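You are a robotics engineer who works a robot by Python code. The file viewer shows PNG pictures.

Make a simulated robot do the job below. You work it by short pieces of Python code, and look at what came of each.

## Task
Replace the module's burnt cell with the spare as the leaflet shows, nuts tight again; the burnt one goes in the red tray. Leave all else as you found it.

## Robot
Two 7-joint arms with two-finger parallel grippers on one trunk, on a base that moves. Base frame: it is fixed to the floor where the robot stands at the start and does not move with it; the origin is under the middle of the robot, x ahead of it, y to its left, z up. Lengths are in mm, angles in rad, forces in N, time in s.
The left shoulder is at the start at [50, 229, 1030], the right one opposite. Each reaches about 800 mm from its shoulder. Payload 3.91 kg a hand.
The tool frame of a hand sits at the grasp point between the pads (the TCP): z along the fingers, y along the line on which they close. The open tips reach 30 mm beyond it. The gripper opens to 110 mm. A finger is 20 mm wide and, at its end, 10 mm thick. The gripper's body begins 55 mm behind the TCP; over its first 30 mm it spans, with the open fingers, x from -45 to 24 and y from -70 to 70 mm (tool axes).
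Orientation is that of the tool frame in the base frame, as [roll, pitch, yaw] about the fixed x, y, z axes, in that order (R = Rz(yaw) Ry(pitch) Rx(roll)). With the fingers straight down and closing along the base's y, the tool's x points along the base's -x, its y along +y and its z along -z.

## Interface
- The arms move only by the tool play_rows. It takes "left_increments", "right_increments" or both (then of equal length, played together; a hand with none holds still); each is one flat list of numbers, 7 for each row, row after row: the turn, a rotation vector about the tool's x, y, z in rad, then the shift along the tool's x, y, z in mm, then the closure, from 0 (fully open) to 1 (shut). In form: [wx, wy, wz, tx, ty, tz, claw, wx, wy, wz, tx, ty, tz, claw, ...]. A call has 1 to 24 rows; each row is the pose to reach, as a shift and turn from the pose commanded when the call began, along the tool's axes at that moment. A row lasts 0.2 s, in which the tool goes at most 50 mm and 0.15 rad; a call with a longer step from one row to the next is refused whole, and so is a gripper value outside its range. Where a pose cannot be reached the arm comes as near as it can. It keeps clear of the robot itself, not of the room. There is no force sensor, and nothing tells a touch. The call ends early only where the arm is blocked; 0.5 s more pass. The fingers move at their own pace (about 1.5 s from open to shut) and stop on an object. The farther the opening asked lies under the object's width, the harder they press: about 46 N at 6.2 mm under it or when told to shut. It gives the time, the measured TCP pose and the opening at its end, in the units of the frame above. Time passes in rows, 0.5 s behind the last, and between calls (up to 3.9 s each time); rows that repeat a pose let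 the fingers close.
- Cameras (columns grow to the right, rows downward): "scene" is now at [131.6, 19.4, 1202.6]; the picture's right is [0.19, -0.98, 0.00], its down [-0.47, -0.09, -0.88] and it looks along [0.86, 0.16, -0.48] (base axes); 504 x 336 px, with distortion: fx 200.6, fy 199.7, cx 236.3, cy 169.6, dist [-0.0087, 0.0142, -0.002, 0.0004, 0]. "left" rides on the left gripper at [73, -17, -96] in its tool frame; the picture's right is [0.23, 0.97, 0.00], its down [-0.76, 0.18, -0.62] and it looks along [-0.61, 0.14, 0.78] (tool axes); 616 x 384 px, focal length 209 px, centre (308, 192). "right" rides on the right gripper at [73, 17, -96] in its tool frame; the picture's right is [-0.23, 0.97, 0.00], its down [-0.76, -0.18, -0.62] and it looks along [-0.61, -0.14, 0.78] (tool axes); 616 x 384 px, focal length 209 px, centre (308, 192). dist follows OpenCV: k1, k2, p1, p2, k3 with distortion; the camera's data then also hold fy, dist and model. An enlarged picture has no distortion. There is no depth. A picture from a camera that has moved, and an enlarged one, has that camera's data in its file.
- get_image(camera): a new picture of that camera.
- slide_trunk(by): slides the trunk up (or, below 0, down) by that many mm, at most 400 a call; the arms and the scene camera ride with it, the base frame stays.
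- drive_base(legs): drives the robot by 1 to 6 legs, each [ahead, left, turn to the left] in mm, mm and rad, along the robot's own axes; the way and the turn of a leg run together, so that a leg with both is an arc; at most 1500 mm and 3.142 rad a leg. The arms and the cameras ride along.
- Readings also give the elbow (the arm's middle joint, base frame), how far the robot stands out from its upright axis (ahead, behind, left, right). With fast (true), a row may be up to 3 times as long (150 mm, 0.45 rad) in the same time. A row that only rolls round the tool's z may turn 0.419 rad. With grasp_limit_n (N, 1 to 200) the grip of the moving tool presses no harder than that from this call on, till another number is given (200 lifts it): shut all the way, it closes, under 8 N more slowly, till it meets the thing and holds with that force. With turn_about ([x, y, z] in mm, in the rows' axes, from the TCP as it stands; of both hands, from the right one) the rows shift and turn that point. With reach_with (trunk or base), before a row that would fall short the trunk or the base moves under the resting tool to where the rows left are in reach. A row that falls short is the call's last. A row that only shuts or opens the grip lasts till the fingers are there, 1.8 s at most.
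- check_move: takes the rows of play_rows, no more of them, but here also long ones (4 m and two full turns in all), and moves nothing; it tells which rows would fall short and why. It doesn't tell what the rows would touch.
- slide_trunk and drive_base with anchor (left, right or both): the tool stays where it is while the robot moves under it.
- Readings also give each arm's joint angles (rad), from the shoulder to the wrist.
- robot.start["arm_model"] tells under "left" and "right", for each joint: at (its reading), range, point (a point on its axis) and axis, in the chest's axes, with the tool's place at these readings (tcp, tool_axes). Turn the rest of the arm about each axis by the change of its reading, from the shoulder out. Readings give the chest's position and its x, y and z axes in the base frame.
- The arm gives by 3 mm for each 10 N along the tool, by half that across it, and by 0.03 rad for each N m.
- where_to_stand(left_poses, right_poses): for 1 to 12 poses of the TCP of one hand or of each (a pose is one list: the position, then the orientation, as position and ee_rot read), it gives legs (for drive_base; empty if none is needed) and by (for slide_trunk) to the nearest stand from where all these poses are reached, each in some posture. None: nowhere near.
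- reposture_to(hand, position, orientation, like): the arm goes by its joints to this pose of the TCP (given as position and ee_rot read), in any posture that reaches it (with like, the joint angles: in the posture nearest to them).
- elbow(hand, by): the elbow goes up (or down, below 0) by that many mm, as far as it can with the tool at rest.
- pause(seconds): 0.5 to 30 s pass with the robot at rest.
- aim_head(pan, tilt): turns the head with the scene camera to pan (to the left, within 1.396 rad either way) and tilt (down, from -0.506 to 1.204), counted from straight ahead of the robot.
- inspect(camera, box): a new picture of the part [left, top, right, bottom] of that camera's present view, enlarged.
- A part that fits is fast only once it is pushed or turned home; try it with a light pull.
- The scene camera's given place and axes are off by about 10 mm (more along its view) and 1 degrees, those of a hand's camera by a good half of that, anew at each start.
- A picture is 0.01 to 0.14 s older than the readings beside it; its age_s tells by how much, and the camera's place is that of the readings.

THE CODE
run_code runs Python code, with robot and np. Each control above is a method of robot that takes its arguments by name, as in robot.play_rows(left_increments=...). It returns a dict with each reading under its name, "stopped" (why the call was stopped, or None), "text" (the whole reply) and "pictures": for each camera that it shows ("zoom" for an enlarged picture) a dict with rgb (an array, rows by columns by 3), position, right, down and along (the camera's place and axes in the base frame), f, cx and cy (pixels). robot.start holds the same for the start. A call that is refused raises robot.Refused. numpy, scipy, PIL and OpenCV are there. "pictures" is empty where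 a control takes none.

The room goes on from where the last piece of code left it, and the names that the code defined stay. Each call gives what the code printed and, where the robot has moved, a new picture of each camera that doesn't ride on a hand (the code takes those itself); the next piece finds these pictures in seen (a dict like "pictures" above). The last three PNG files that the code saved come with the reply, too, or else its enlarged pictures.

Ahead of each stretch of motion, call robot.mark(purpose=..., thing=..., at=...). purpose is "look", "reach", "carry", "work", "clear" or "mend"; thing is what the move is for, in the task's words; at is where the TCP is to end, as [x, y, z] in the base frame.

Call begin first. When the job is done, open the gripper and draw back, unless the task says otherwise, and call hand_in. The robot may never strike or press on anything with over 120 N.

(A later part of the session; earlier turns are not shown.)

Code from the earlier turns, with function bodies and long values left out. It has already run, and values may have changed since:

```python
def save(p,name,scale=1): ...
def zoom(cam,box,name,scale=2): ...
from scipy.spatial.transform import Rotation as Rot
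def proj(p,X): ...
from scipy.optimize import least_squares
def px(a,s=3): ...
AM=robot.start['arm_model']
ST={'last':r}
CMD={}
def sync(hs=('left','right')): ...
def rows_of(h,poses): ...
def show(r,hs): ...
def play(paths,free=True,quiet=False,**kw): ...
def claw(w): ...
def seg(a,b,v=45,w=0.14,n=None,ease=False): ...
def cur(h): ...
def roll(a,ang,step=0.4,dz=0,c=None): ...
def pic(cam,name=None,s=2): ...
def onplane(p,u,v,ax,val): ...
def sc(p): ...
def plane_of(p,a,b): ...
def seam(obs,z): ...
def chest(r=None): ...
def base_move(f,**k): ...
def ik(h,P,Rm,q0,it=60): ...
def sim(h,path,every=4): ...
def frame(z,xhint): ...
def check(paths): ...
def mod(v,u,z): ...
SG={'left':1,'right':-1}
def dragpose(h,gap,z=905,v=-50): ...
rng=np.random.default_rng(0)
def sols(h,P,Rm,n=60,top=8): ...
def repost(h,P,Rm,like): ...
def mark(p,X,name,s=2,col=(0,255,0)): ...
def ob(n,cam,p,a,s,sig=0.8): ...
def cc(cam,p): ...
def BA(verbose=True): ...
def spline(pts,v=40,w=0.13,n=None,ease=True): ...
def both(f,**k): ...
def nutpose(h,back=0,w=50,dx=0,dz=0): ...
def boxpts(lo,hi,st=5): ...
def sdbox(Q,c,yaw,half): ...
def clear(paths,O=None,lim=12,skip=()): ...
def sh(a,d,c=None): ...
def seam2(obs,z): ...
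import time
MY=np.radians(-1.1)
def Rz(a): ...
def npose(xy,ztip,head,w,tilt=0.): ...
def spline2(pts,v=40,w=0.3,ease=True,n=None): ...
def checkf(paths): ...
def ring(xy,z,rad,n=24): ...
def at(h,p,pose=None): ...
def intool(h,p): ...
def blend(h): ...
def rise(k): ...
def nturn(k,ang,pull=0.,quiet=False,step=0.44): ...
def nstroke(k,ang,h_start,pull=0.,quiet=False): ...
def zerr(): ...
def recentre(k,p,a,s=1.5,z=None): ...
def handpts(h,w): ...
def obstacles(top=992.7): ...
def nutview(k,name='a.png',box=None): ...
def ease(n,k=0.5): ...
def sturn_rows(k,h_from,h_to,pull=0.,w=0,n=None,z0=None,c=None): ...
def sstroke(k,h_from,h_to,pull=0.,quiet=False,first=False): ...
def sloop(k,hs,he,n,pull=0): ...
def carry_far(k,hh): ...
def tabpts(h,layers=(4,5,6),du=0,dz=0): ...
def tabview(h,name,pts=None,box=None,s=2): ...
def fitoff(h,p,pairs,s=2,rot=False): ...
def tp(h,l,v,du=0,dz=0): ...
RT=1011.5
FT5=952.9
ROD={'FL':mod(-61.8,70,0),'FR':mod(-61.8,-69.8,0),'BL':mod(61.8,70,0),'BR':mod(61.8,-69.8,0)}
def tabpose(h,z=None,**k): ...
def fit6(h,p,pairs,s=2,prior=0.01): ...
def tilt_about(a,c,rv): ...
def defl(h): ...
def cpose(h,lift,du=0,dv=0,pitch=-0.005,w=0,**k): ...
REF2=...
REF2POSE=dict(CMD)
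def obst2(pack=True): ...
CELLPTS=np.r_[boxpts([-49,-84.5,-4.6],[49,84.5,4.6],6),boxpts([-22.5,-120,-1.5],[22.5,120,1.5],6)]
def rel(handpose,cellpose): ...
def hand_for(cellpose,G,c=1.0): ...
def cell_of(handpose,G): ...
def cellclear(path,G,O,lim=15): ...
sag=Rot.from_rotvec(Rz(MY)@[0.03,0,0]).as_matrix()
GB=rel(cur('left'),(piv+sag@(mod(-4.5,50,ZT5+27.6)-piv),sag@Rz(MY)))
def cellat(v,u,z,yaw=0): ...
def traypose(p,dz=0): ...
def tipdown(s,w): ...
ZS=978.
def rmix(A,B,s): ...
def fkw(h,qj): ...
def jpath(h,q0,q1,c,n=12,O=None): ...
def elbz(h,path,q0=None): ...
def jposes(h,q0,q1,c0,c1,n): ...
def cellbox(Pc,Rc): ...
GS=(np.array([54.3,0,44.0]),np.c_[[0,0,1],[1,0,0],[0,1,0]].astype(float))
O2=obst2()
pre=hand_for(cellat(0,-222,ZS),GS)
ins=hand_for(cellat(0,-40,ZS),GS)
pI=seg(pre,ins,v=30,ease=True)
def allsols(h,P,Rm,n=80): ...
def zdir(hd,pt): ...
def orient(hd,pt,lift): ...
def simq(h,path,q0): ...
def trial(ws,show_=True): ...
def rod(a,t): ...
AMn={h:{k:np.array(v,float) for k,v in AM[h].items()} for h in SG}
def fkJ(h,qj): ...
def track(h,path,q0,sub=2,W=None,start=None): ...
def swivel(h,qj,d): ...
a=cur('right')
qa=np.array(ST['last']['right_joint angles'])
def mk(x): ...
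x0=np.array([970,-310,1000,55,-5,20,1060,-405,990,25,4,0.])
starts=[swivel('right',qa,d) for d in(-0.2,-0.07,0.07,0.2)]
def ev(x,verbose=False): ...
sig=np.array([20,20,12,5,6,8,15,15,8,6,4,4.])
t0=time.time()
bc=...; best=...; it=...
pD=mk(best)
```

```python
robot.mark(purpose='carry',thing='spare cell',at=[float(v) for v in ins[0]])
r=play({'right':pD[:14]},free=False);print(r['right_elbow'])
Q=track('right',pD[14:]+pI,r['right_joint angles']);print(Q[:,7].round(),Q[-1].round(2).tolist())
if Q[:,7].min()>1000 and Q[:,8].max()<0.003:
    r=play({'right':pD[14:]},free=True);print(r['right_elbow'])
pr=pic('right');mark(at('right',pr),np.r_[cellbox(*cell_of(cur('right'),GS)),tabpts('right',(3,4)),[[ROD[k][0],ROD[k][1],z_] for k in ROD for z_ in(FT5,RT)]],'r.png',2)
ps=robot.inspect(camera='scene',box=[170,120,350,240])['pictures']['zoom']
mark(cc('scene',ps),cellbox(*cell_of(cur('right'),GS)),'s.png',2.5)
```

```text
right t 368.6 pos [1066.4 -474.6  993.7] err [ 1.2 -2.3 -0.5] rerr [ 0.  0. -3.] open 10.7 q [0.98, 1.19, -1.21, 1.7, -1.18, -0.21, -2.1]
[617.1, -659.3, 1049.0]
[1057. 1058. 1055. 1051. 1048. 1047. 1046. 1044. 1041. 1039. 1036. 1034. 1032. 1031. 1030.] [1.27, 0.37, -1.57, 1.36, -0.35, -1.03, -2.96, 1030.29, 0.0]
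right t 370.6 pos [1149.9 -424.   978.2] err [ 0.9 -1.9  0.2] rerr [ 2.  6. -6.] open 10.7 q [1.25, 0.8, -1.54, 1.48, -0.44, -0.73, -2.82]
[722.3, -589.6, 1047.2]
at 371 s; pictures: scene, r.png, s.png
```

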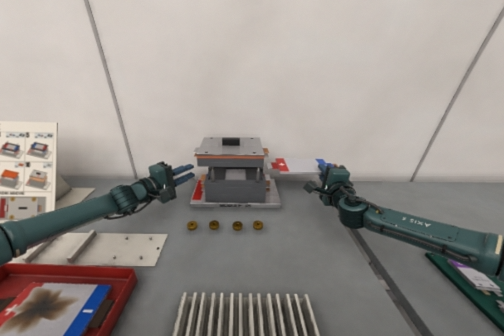

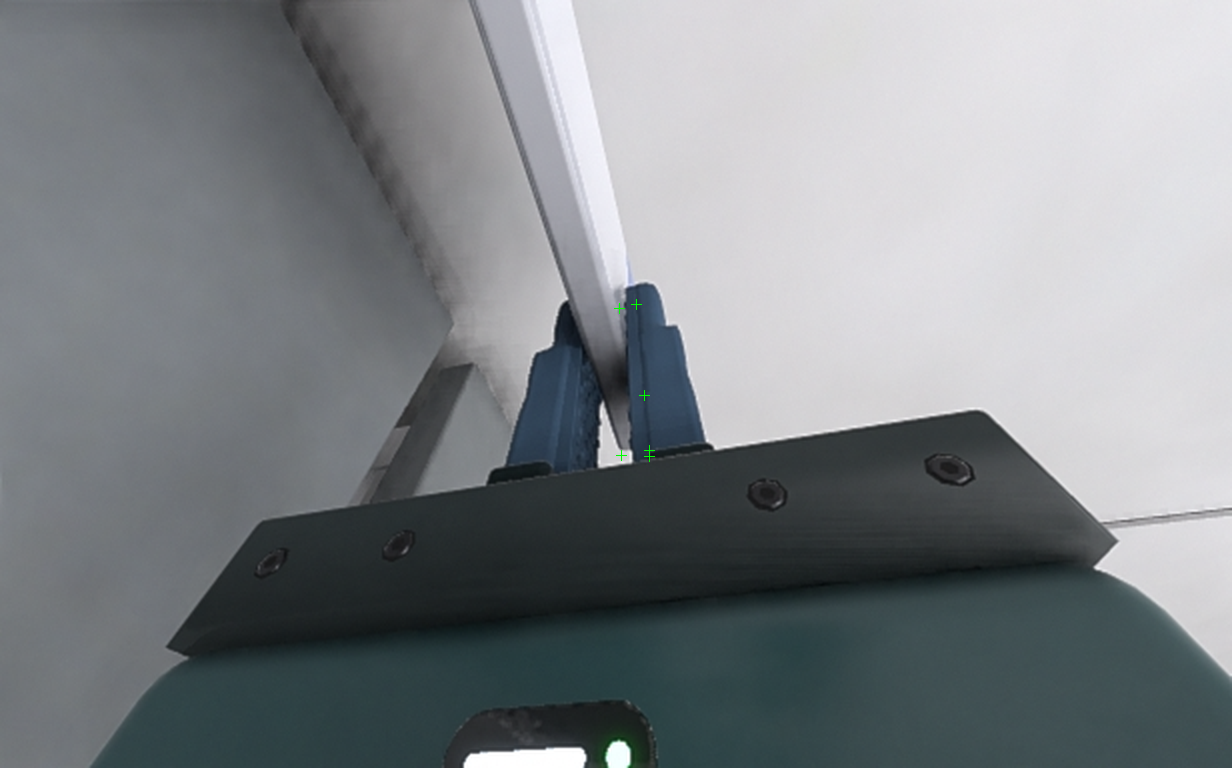

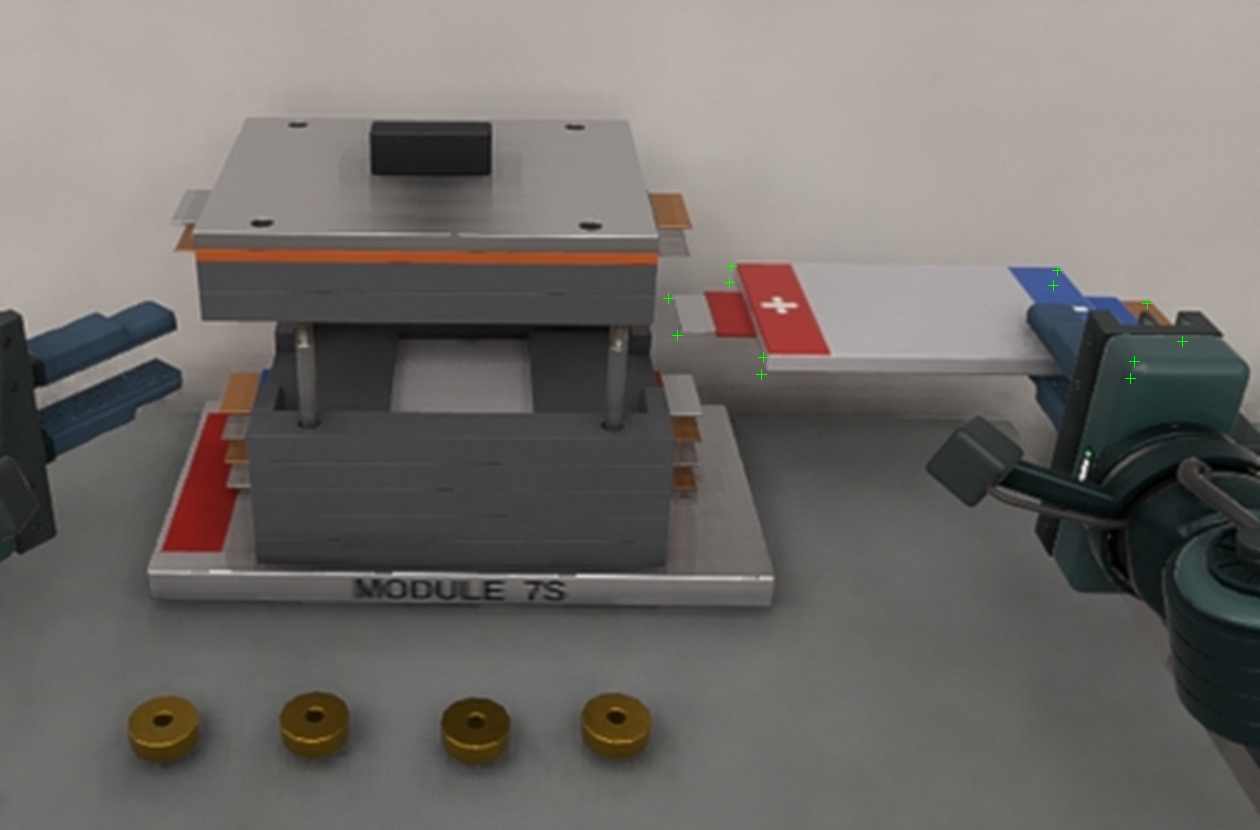

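```python
pI=seg(cur('right'),ins,v=30,ease=True);checkf({'right':pI})
r=play({'right':pI},free=True);print(r['right_elbow'])
cb=cellbox(*cell_of(cur('right'),GS))
pr=pic('right');mark(at('right',pr),np.r_[cb,tabpts('right',(3,4)),[[ROD[k][0],ROD[k][1],z_] for k in ROD for z_ in(FT5,RT)]],'r.png',2)
pl=robot.inspect(camera='left',box=[180,0,500,200])['pictures']['zoom'];mark(at('left',pl),np.r_[cb,tabpts('left',(3,4))],'l.png',2)
ps=robot.inspect(camera='scene',box=[170,120,320,220])['pictures']['zoom']
mark(cc('scene',ps),cb,'s.png',2.5)
```

```text
every row is in reach
right t 373.1 pos [1153.2 -240.7  977.7] err [ 0.7 -0.6 -0.3] rerr [ 1.  0. -1.] open 10.7 q [1.4, 0.36, -1.77, 1.36, -0.27, -1.06, -2.82]
[797.0, -469.4, 1063.5]
at 373 s; pictures: scene, r.png, l.png, s.png
```

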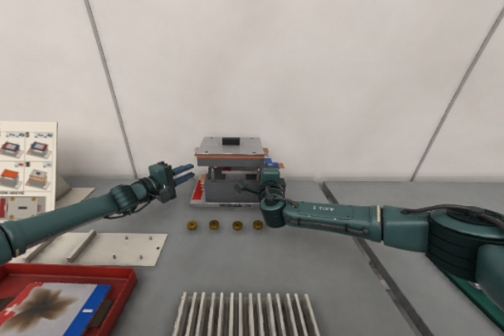

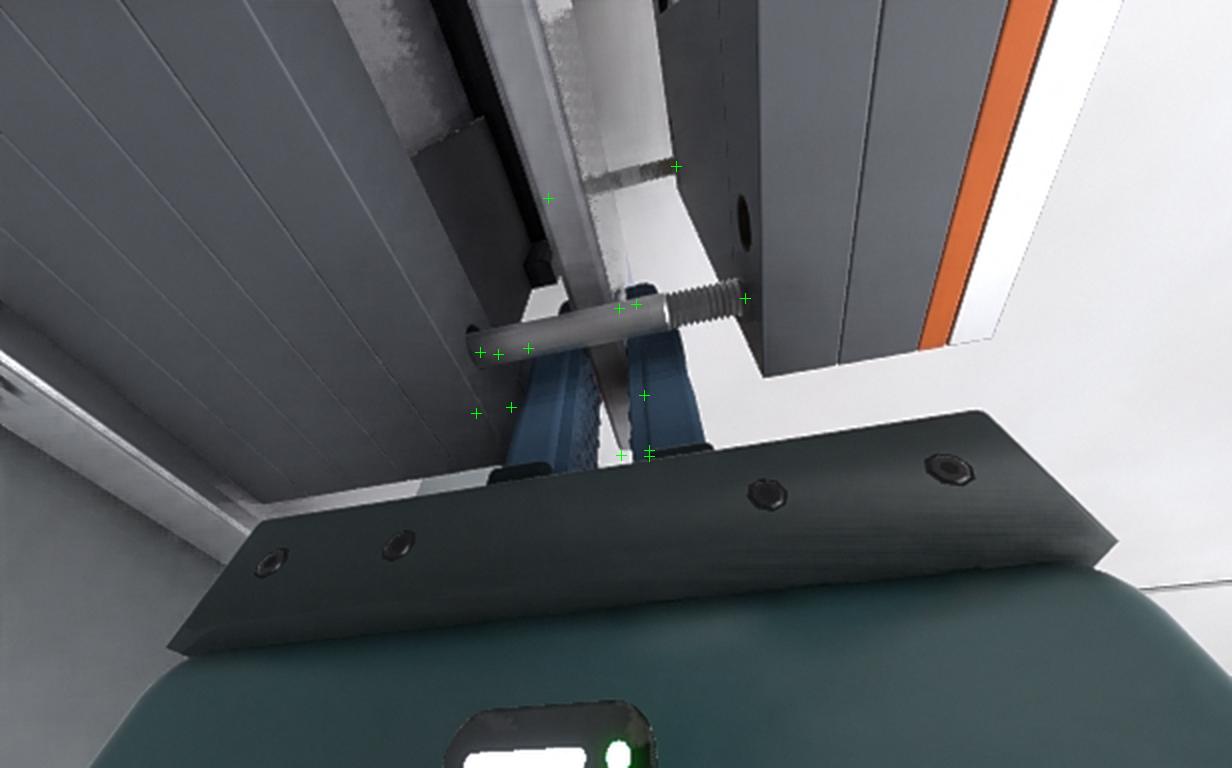

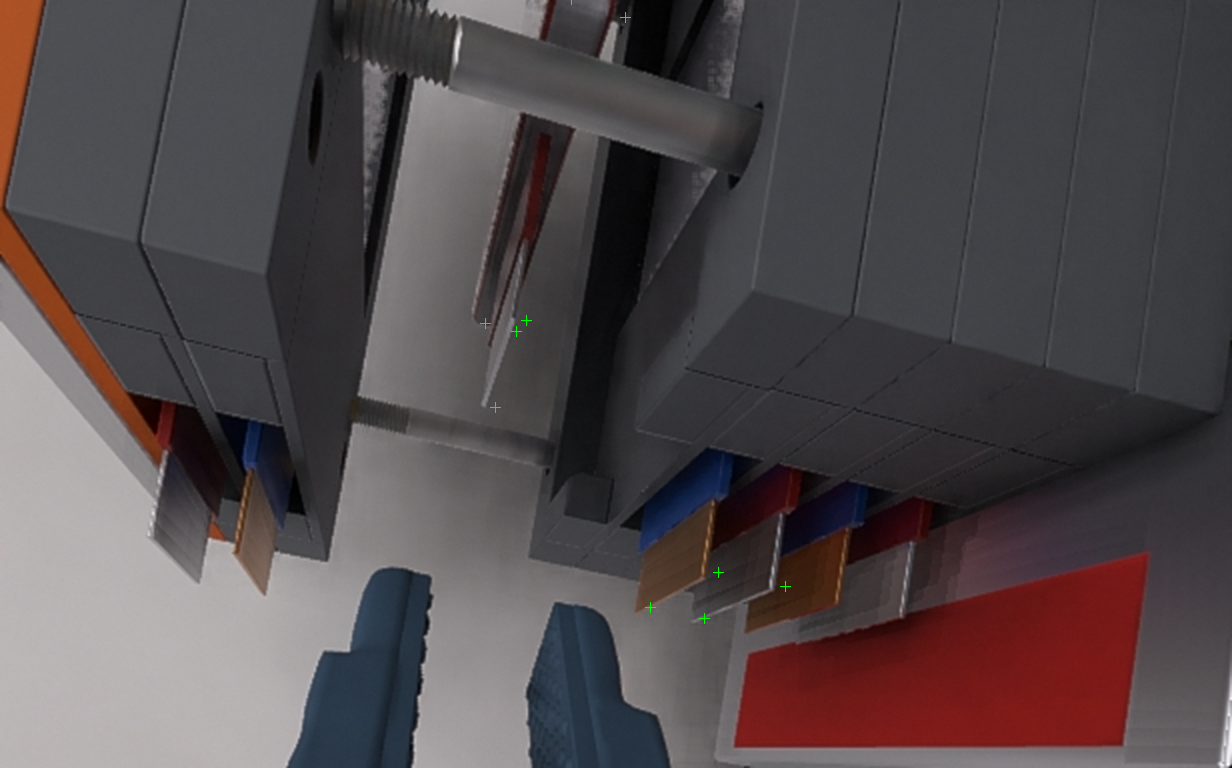

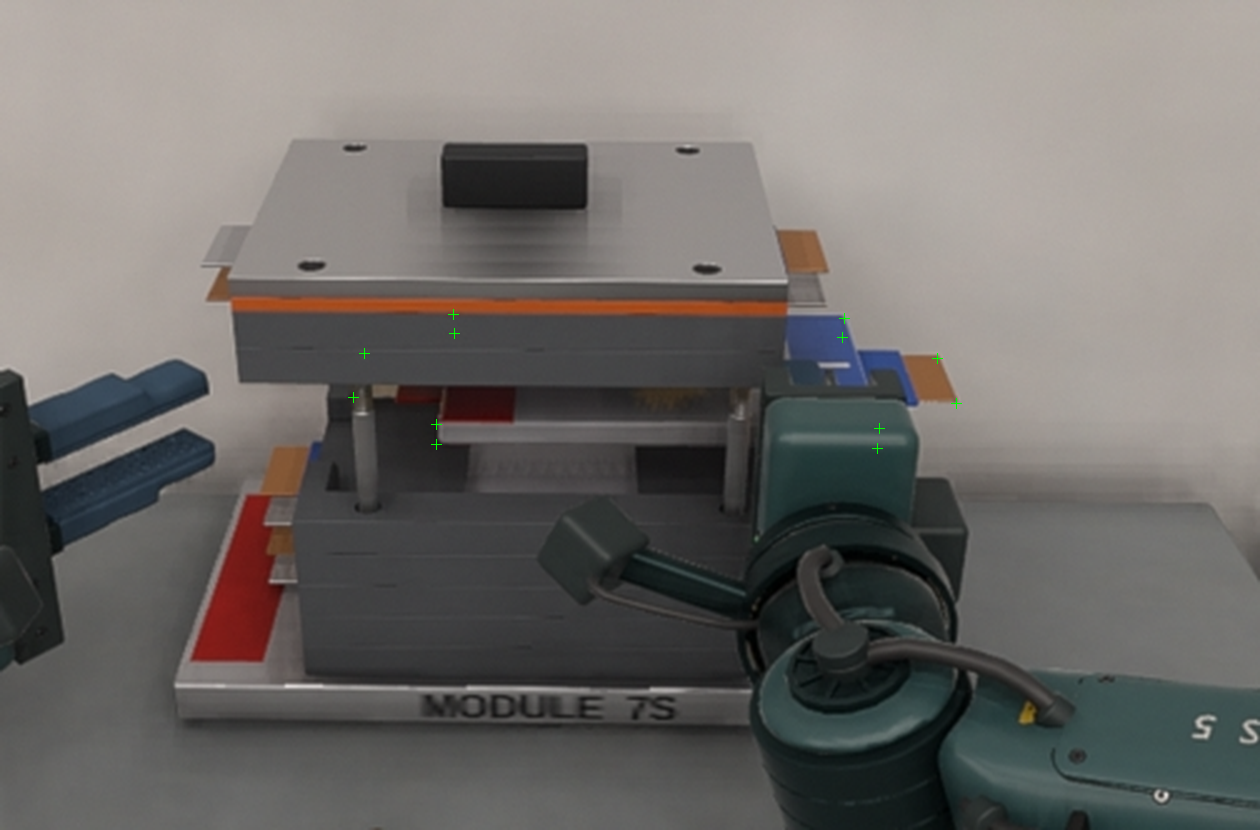

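```python
zoom('scene',[215,150,275,190],'s.png',2.2)
zoom('right',[220,0,380,120],'r.png',2)
pairs=[(tp('left',4,-20),(706,578)),(tp('left',4,20),(637,610)),(tp('left',3,-20),(773,591)),(tp('left',3,20),(693,621)),(mod(-72.25,97.7,FT5),(753,290)),(mod(72.25,97.7,FT5),(529,557))]
d6=fit6('left',pl,pairs)
Pl_=(CMD['left'][0]+d6[:3],Rot.from_rotvec(d6[3:]).as_matrix()@CMD['left'][1])
cl=at('left',pl,Pl_)
U=np.array([px(b,2) for b in [(514,320),(484,406)]])
def f(d): return (proj(cl,np.array([mod(v_+d[0],80+d[1],ZS+d[2]) for v_ in(-20,20)]))-U).ravel()
s_=least_squares(f,np.zeros(3));print('tab offset v,u,z',s_.x,s_.fun)
```

```text
left off [ 1.  -1.1 -2.3] rot [-6. 11. -5.] rms 0.63
tab offset v,u,z [ 4.6 -2.9 -0.2] [ 0.1  0.  -0.1 -0. ]
at 373 s; pictures: s.png, r.png
```

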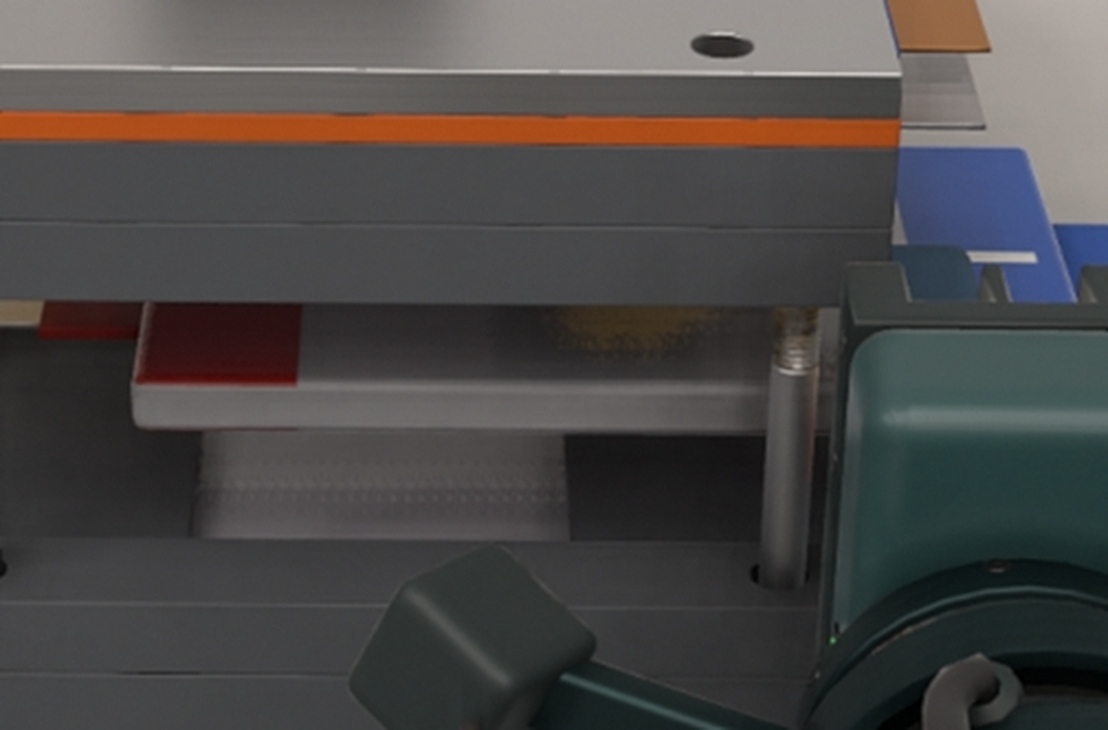

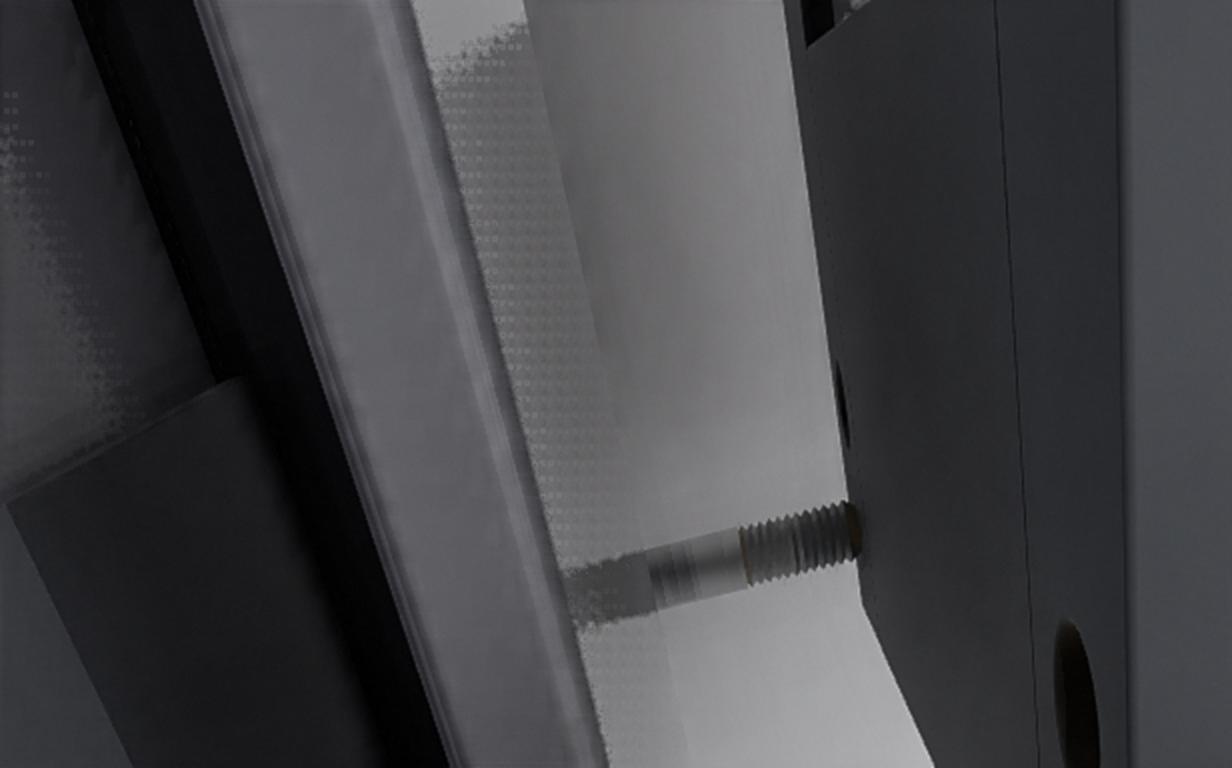

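```python
print(REF2.keys(),{k:v['rgb'].shape for k,v in REF2.items()},REF2POSE)
save(REF2['left'],'l.png',2);save(REF2['right'],'r.png',2);save(REF2['S'],'s.png',2.5)
```

```text
dict_keys(['left', 'right', 'S']) {'left': (384, 616, 3), 'right': (384, 616, 3), 'S': (332, 504, 3)} {'left': (array([1185.6,    0.8,  998. ]), array([[-0.7, -0. ,  0.8],
       [-0.8,  0. , -0.7],
       [ 0. , -1. , -0. ]])), 'right': (array([1180.5, -265.6,  998. ]), array([[-0.6, -0. ,  0.8],
       [ 0.8, -0. ,  0.6],
       [ 0. ,  1. ,  0. ]]))}
at 373 s; pictures: l.png, r.png, s.png
```

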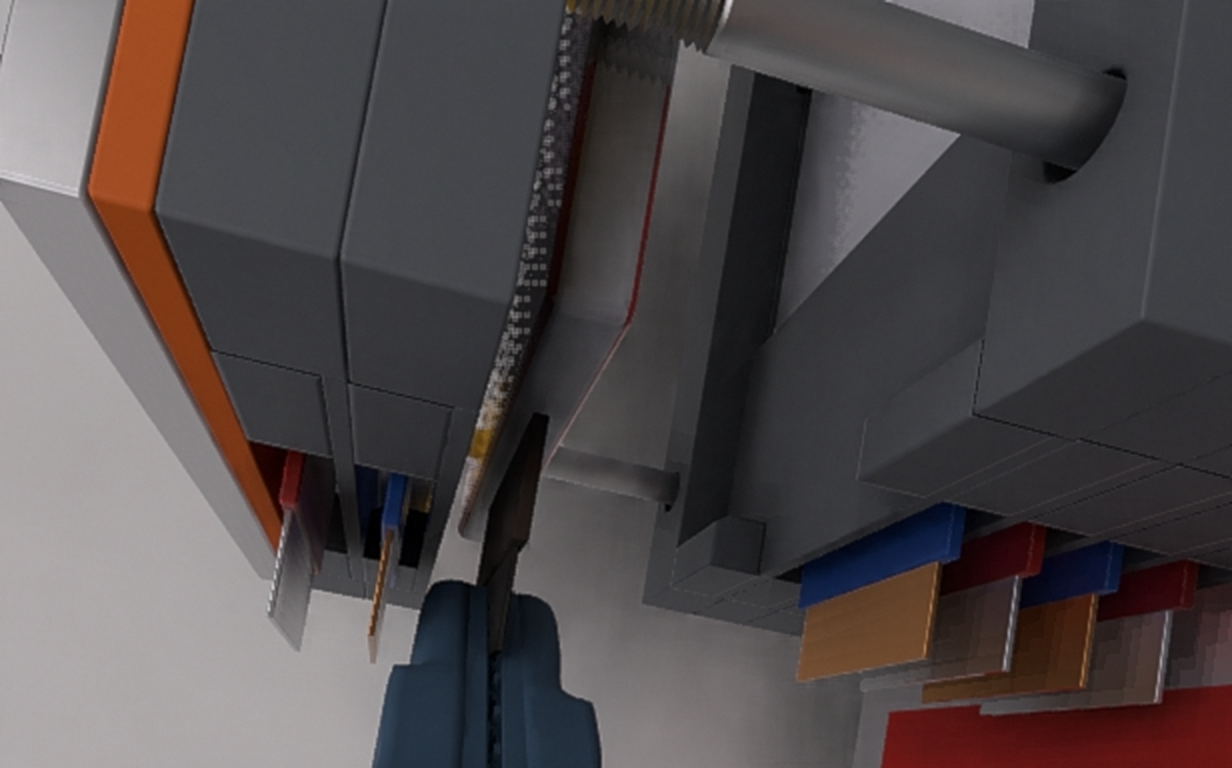

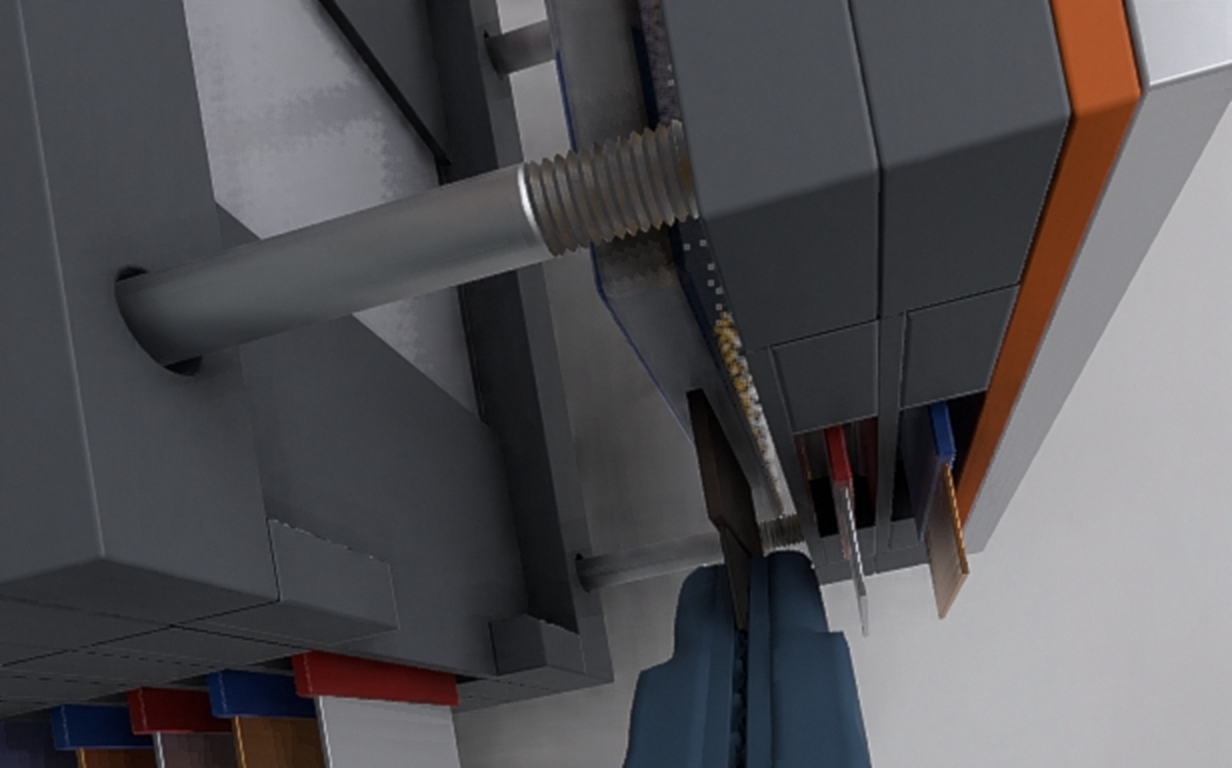

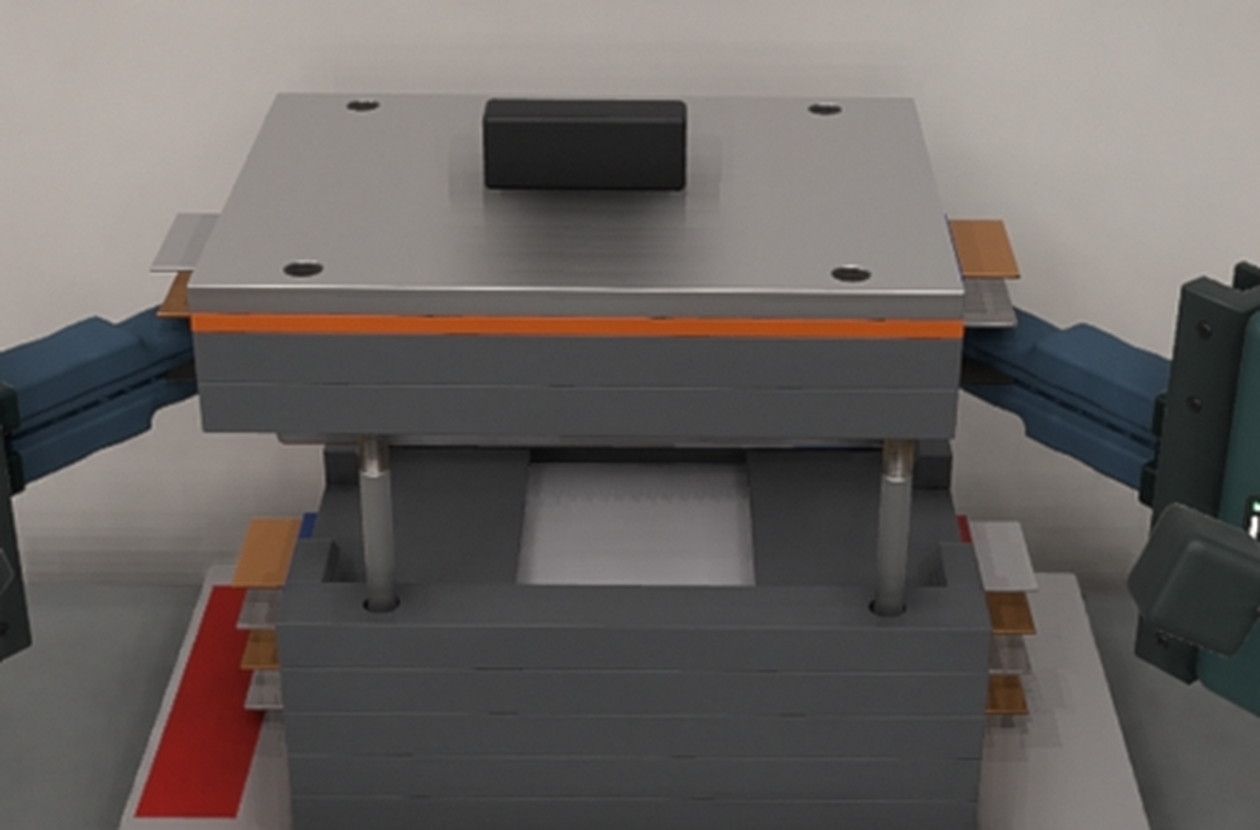

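```python
CMD['left']=(CMD['left'][0]+np.array([0.5,-0.7,-1.8]),Rot.from_rotvec([0.001,0.005,-0.001]).as_matrix()@CMD['left'][1])
a=cur('left');t1=tabpose('left',z=ZS,back=13,w=10,du=-41.5,dv=3)
pL=spline([a,tabpose('left',z=ZS,back=32,w=10,du=-20,dv=2),t1],v=16)
clear({'left':pL+[tabpose('left',z=ZS,back=0,w=10,du=-41.5,dv=3)]},O2,lim=25);elbz('left',pL)
robot.mark(purpose='reach',thing='spare cell, + tab',at=[float(v) for v in tabpose('left',z=ZS,du=-41.5,dv=3)[0]])
r=play({'left':pL})
LB=[180,0,500,200];RB=[110,0,430,200]
pl=robot.inspect(camera='left',box=LB)['pictures']['zoom'];mark(at('left',pl),cellbox(*cellat(3,-41.5,ZS)),'l.png',2)
```

```text
clearance {('left', 'fingers', 'pack'): (13.5, 2), ('left', 'fingers', 'packtabs'): (18.5, 2), ('left', 'fingers', 'stack'): (5.1, 5), ('left', 'body', 'pack'): (-3.1, 5), ('left', 'body', 'stack'): (10.9, 5), ('left', 'body', 'packtabs'): (19.1, 5)}
left elbow z [1042, 1040, 1037, 1036, 1035] max err 0.000 q end [1.26, 0.53, -1.47, 1.08, -2.51, -0.24, -0.86]
left t 374.8 pos [1179.   -45.2  978.2] err [1.3 1.  0.2] rerr [ 1.  1. -2.] open 10.5 q [1.28, 0.54, -1.51, 1.08, -2.43, -0.25, -0.9]
at 375 s; pictures: scene, l.png
```

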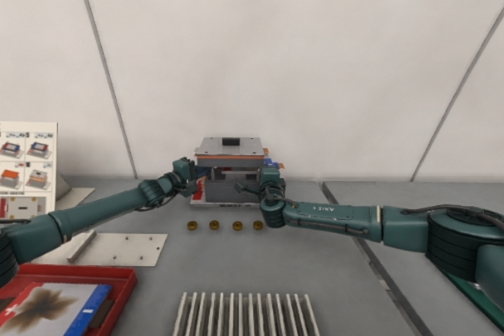

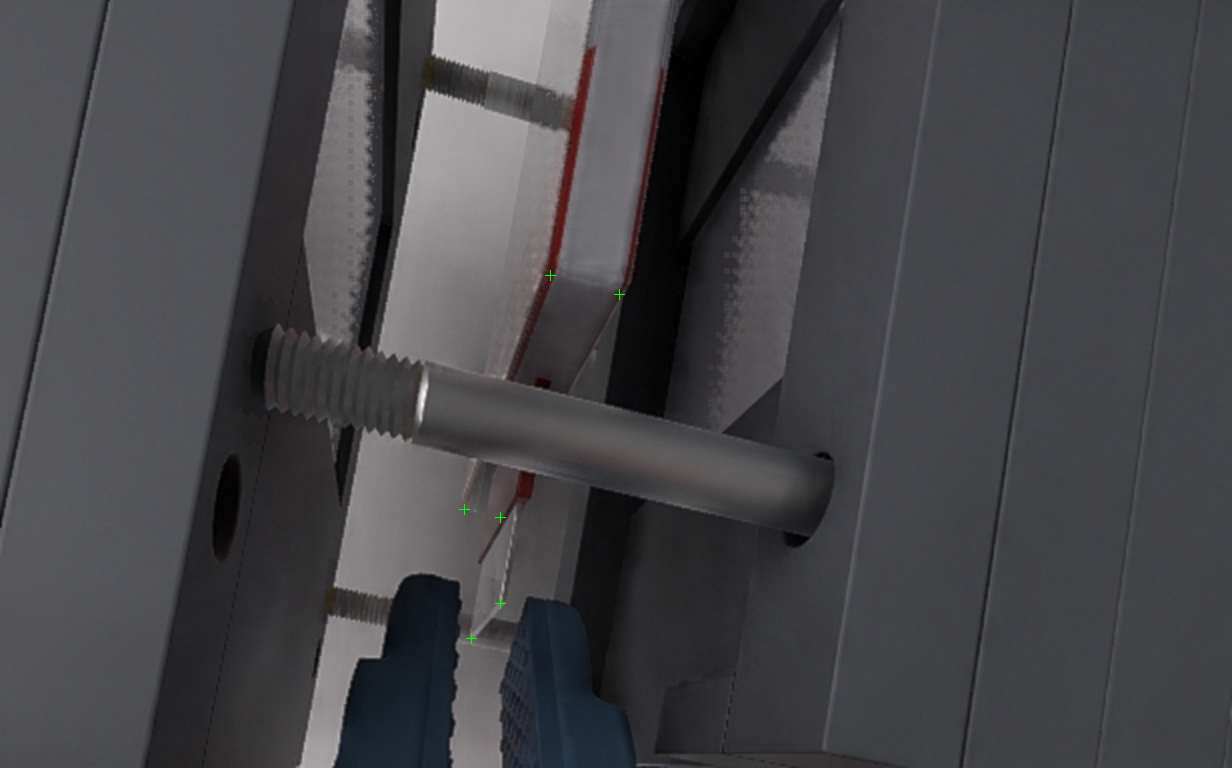

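```python
FEAT=dict(root=(-22.5,84.5,0),seal=(-22.5,104.5,0),tab=(-20,120,0),tabfar=(20,120,0),sealfar=(22.5,104.5,0),nb=(-49,84.5,-4.9),nt=(-49,84.5,4.9),ft=(49,84.5,4.9))
def cellfit(h,p,obs,pose,c0,s=2,yawprior=0.01,quiet=False):
    c=at(h,p,pose);X=np.array([FEAT[k] for k in obs],float)*[1,SG[h],1];U=np.array([px(b,s) for b in obs.values()])
    e0=np.array([0,SG[h]*105,0.])
    def f(d):
        Y=Rot.from_rotvec(d[3:]).apply(X-e0)+e0+d[:3]+c0
        return np.r_[(proj(c,np.array([mod(*y) for y in Y]))-U).ravel(),d[3:]/yawprior]
    s_=least_squares(f,np.zeros(6),x_scale=[1,1,1,.01,.01,.01])
    if not quiet: print(h,'cell end off (v,u,z)',s_.x[:3].round(2).tolist(),'rot',np.round(s_.x[3:]*1000),'res',np.round(s_.fun[:-3],1).tolist())
    return s_.x
RO={'left':dict(root=(542,414),seal=(523,545),tab=(497,652),nb=(629,322),nt=(551,300),ft=(463,535)),
    'right':dict(root=(694,392),seal=(716,523),tab=(740,628),nb=(601,287),nt=(680,277))}
RF={h:cellfit(h,REF2[h],RO[h],REF2POSE[h],np.array([0,14,998.])) for h in SG}
ob_=dict(root=(543,379),seal=(523,499),tab=(502,600),nb=(628,283),nt=(551,263),ft=(462,503))
d1=cellfit('left',pl,ob_,CMD['left'],np.array([3,-41.5,ZS]))
ob2=dict(ob_,tabfar=(470,640),sealfar=(480,562));cellfit('left',pl,ob2,CMD['left'],np.array([3,-41.5,ZS]))
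for dv_,du_ in[(3,-41.5),(-3,-37),(-4,-36)]:
    clear({'left':[tabpose('left',z=ZS,w=10,du=du_,dv=dv_)],'right':[hand_for(cellat(dv_-3,du_+1.5,ZS),GS)]},O2,lim=12)
```

```text
left cell end off (v,u,z) [-0.1, 0.56, -0.1] rot [2. 9. 4.] res [0.8, -1.4, -1.5, -0.2, 0.9, -0.2, 1.3, 0.4, -1.2, 0.7, -0.5, 0.5]
right cell end off (v,u,z) [2.77, -1.58, -0.48] rot [  2.   2. -13.] res [-0.1, -1.6, 0.4, -0.5, -1.0, 0.6, -0.6, 3.6, 1.2, -2.3]
left cell end off (v,u,z) [-2.31, 0.02, 0.13] rot [-1. -3. -2.] res [0.5, -2.5, -0.5, 0.1, 0.1, 0.2, -0.2, 0.8, 0.1, 0.4, 0.1, 1.1]
left cell end off (v,u,z) [-2.66, 0.2, 0.28] rot [-0. -5. -2.] res [0.3, -2.5, -0.7, 0.3, -0.2, 0.6, -0.1, 0.7, 0.1, 0.2, -0.4, 1.0, 0.2, -1.9, 0.8, 1.7]
clearance {('left', 'fingers', 'stack'): (5.1, 0), ('left', 'body', 'stack'): (10.9, 0), ('left', 'body', 'pack'): (-3.1, 0), ('right', 'fingers', 'stack'): (10.1, 0), ('right', 'fingers', 'rodFR'): (9.0, 0)}
clearance {('left', 'fingers', 'stack'): (5.1, 0), ('left', 'body', 'pack'): (2.7, 0), ('right', 'fingers', 'stack'): (10.1, 0), ('right', 'fingers', 'rodFR'): (4.5, 0)}
clearance {('left', 'fingers', 'stack'): (5.1, 0), ('left', 'body', 'pack'): (4.1, 0), ('right', 'fingers', 'stack'): (10.1, 0), ('right', 'fingers', 'rodFR'): (3.5, 0)}
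at 375 s; pictures: none, as the robot has not moved
```

```python
aR=cur('right');bR=sh(aR,Rz(MY)@[-5,5.3,0])
t2=tabpose('left',z=ZS+0.2,w=10,du=-36.8,dv=-4.2)
ps_={'right':seg(aR,bR,n=2)+[bR,bR],'left':seg(cur('left'),t2,n=4,ease=True)}
clear(ps_,O2)
r=play(ps_,free=False)
pl=robot.inspect(camera='left',box=LB)['pictures']['zoom']
def featmark(h,p,c0,name,pose=None): mark(at(h,p,pose),np.array([mod(*(np.array(v)*[1,SG[h],1]+c0)) for v in FEAT.values()]),name,2)
featmark('left',pl,np.array([-4.2,-36.8,ZS+.2]),'l.png')
zoom('scene',[170,120,320,220],'s.png',2.2)
```

```text
clearance {('right', 'fingers', 'stack'): (10.0, 0), ('right', 'fingers', 'rodFR'): (3.8, 1), ('left', 'fingers', 'stack'): (5.2, 0), ('left', 'body', 'pack'): (3.9, 3)}
right t 375.8 pos [1148.  -234.6  976.4] err [ 0.2  0.3 -1.5] rerr [ 1. -2.  2.] open 10.7 q [1.41, 0.35, -1.8, 1.38, -0.26, -1.09, -2.8]
left t 375.8 pos [1181.1  -50.1  977.3] err [ 0.7 -0.2 -0.9] rerr [ 1.  1. -4.] open 10.5 q [1.28, 0.52, -1.52, 1.04, -2.44, -0.26, -0.9]
at 376 s; pictures: scene, l.png, s.png
```

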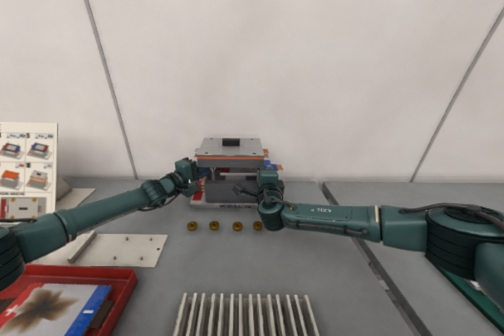

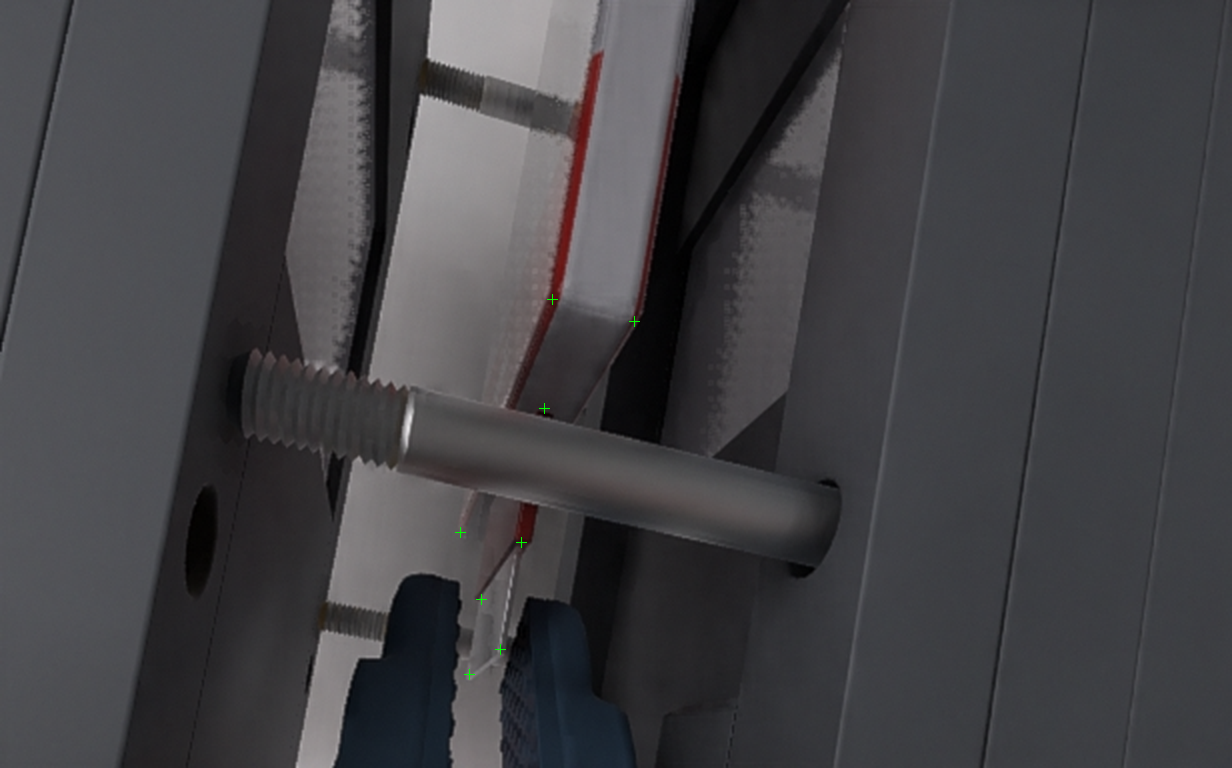

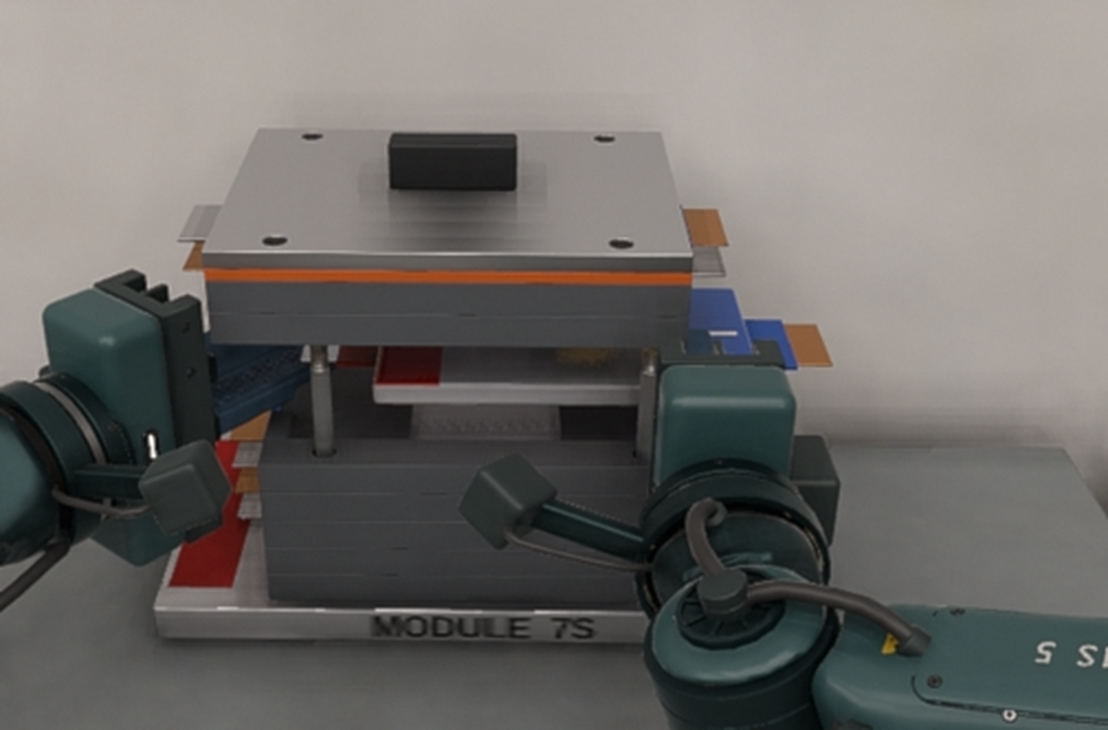

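```python
hb=cpose('left',26,du=50,dv=-3);Pc,Rc=cell_of(hb,GB);print(Pc-mod(-3,50,972),np.degrees(Rot.from_matrix(Rz(MY).T@Rc).as_rotvec()).round(2).tolist(),sag)
nom=tabpose('left',z=ZS,w=0);Pc,Rc=cell_of(nom,GB);SAGV=Rot.from_matrix(Rc@Rz(MY).T).as_rotvec();print(np.degrees(SAGV).round(2).tolist())
def lhold(z,du,dv,k=1.0):
    a=tabpose('left',z=z,w=0,du=du,dv=dv);return tilt_about(a,mod(dv,113+du,z),-SAGV*k)
aR=cur('right');o_=sh(aR,[0,0,0.5],claw(18))
Rt_=tabpose('right',z=ZS,back=16,w=12,du=14,dv=-2)
b1=sh(o_,-48*o_[1][:,2])
pR=seg(o_,b1,n=3,ease=False)+spline([b1,(b1[0]+[-8,-25,0],rmix(b1[1],Rt_[1],0.35),claw(16)),tabpose('right',z=ZS,back=45,w=12,du=14,dv=-2),Rt_],v=30,w=0.125)
Q=track('right',pR,ST['last']['right_joint angles']);print(Q[:,7].round(),Q[:,4].round(1),Q[:,5].round(1),Q[-1].round(2).tolist())
pL=[lhold(ZS+.2,-36.8,-4.2)]*3+seg(lhold(ZS+.2,-36.8,-4.2),lhold(ZS,14,-2),n=7,ease=True)
Q=track('left',pL,ST['last']['left_joint angles']);print(Q[:,7].round(),Q[-1].round(2).tolist())
clear({'left':pL,'right':pR},O2)
from scipy.spatial import cKDTree
for i,p_ in enumerate(pR):
    Pc,Rc=cell_of(pL[min(i,len(pL)-1)],GB);Qc=CELLPTS@Rc.T+Pc;Hh=np.concatenate(list(handpts('right',110*(1-p_[2])).values()))@p_[1].T+p_[0];print(cKDTree(Qc).query(Hh)[0].min().round(1),end=' ')
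```

```text
[-1.5  0.1 -1.8] [1.72, -0.29, 0.0] [[ 1. -0. -0.]
 [-0.  1. -0.]
 [ 0.  0.  1.]]
[1.72, -0.03, 0.0]
[1069. 1069. 1069. 1072. 1077. 1081. 1081. 1068. 1049. 1068. 1069.] [-0.3 -0.3 -0.3 -0.3 -0.4 -0.5 -0.6 -0.9 -1.8 -1.9 -1.9] [-1.1 -1.2 -1.2 -1.2 -1.1 -0.9 -0.7 -0.4 -0.2 -0.3 -0.3] [1.39, 0.58, -1.74, 1.15, -1.93, -0.32, -1.26, 1068.56, 0.0]
[1036. 1036. 1036. 1037. 1039. 1043. 1046. 1049. 1051. 1051.] [1.31, 0.59, -1.6, 1.02, -2.45, -0.38, -0.8, 1051.49, 0.0]
clearance {('left', 'fingers', 'stack'): (9.6, 0), ('left', 'body', 'pack'): (4.5, 2), ('right', 'fingers', 'stack'): (1.5, 0), ('right', 'fingers', 'rodFR'): (3.8, 0), ('right', 'fingers', 'pack'): (9.1, 0)}
3.1 3.1 12.5 16.2 18.6 22.6 25.7 26.6 19.3 9.7 3.3
at 376 s; pictures: none, as the robot has not moved
```

```python
robot.mark(purpose='work',thing='spare cell, hand-over to the left hand',at=[float(v) for v in cur('left')[0]])
r=play({'left':[sh(cur('left'),[0,0,-0.3],1.0)]},free=False)
assert r['left_opening']<2
l1=lhold(ZS,-36.8,-4.2);o_=sh(aR,[0,0,0.8],claw(17))
r=play({'left':seg(cur('left'),l1,n=2),'right':[o_,o_]},free=False)
pl=robot.inspect(camera='left',box=LB)['pictures']['zoom'];featmark('left',pl,np.array([-4.2,-36.8,ZS]),'l.png')
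zoom('right',[200,40,400,260],'r.png',2);zoom('scene',[170,120,320,220],'s.png',2.2)
```

```text
left t 376.5 pos [1181.   -50.4  977.1] err [ 0.6 -0.5 -0.8] rerr [ 1.  1. -4.] open 0.3 q [1.28, 0.52, -1.52, 1.04, -2.44, -0.26, -0.9]
left t 378.0 pos [1179.8  -50.6  978.5] err [-0.6 -0.7  1.1] rerr [13.  3. -4.] open 0.3 q [1.27, 0.52, -1.51, 1.05, -2.43, -0.26, -0.9]
right t 378.0 pos [1147.9 -234.9  979.3] err [ 0.1 -0.   0.6] rerr [ 1.  0. -0.] open 16.6 q [1.41, 0.35, -1.79, 1.38, -0.26, -1.09, -2.8]
at 378 s; pictures: scene, l.png, r.png, s.png
```

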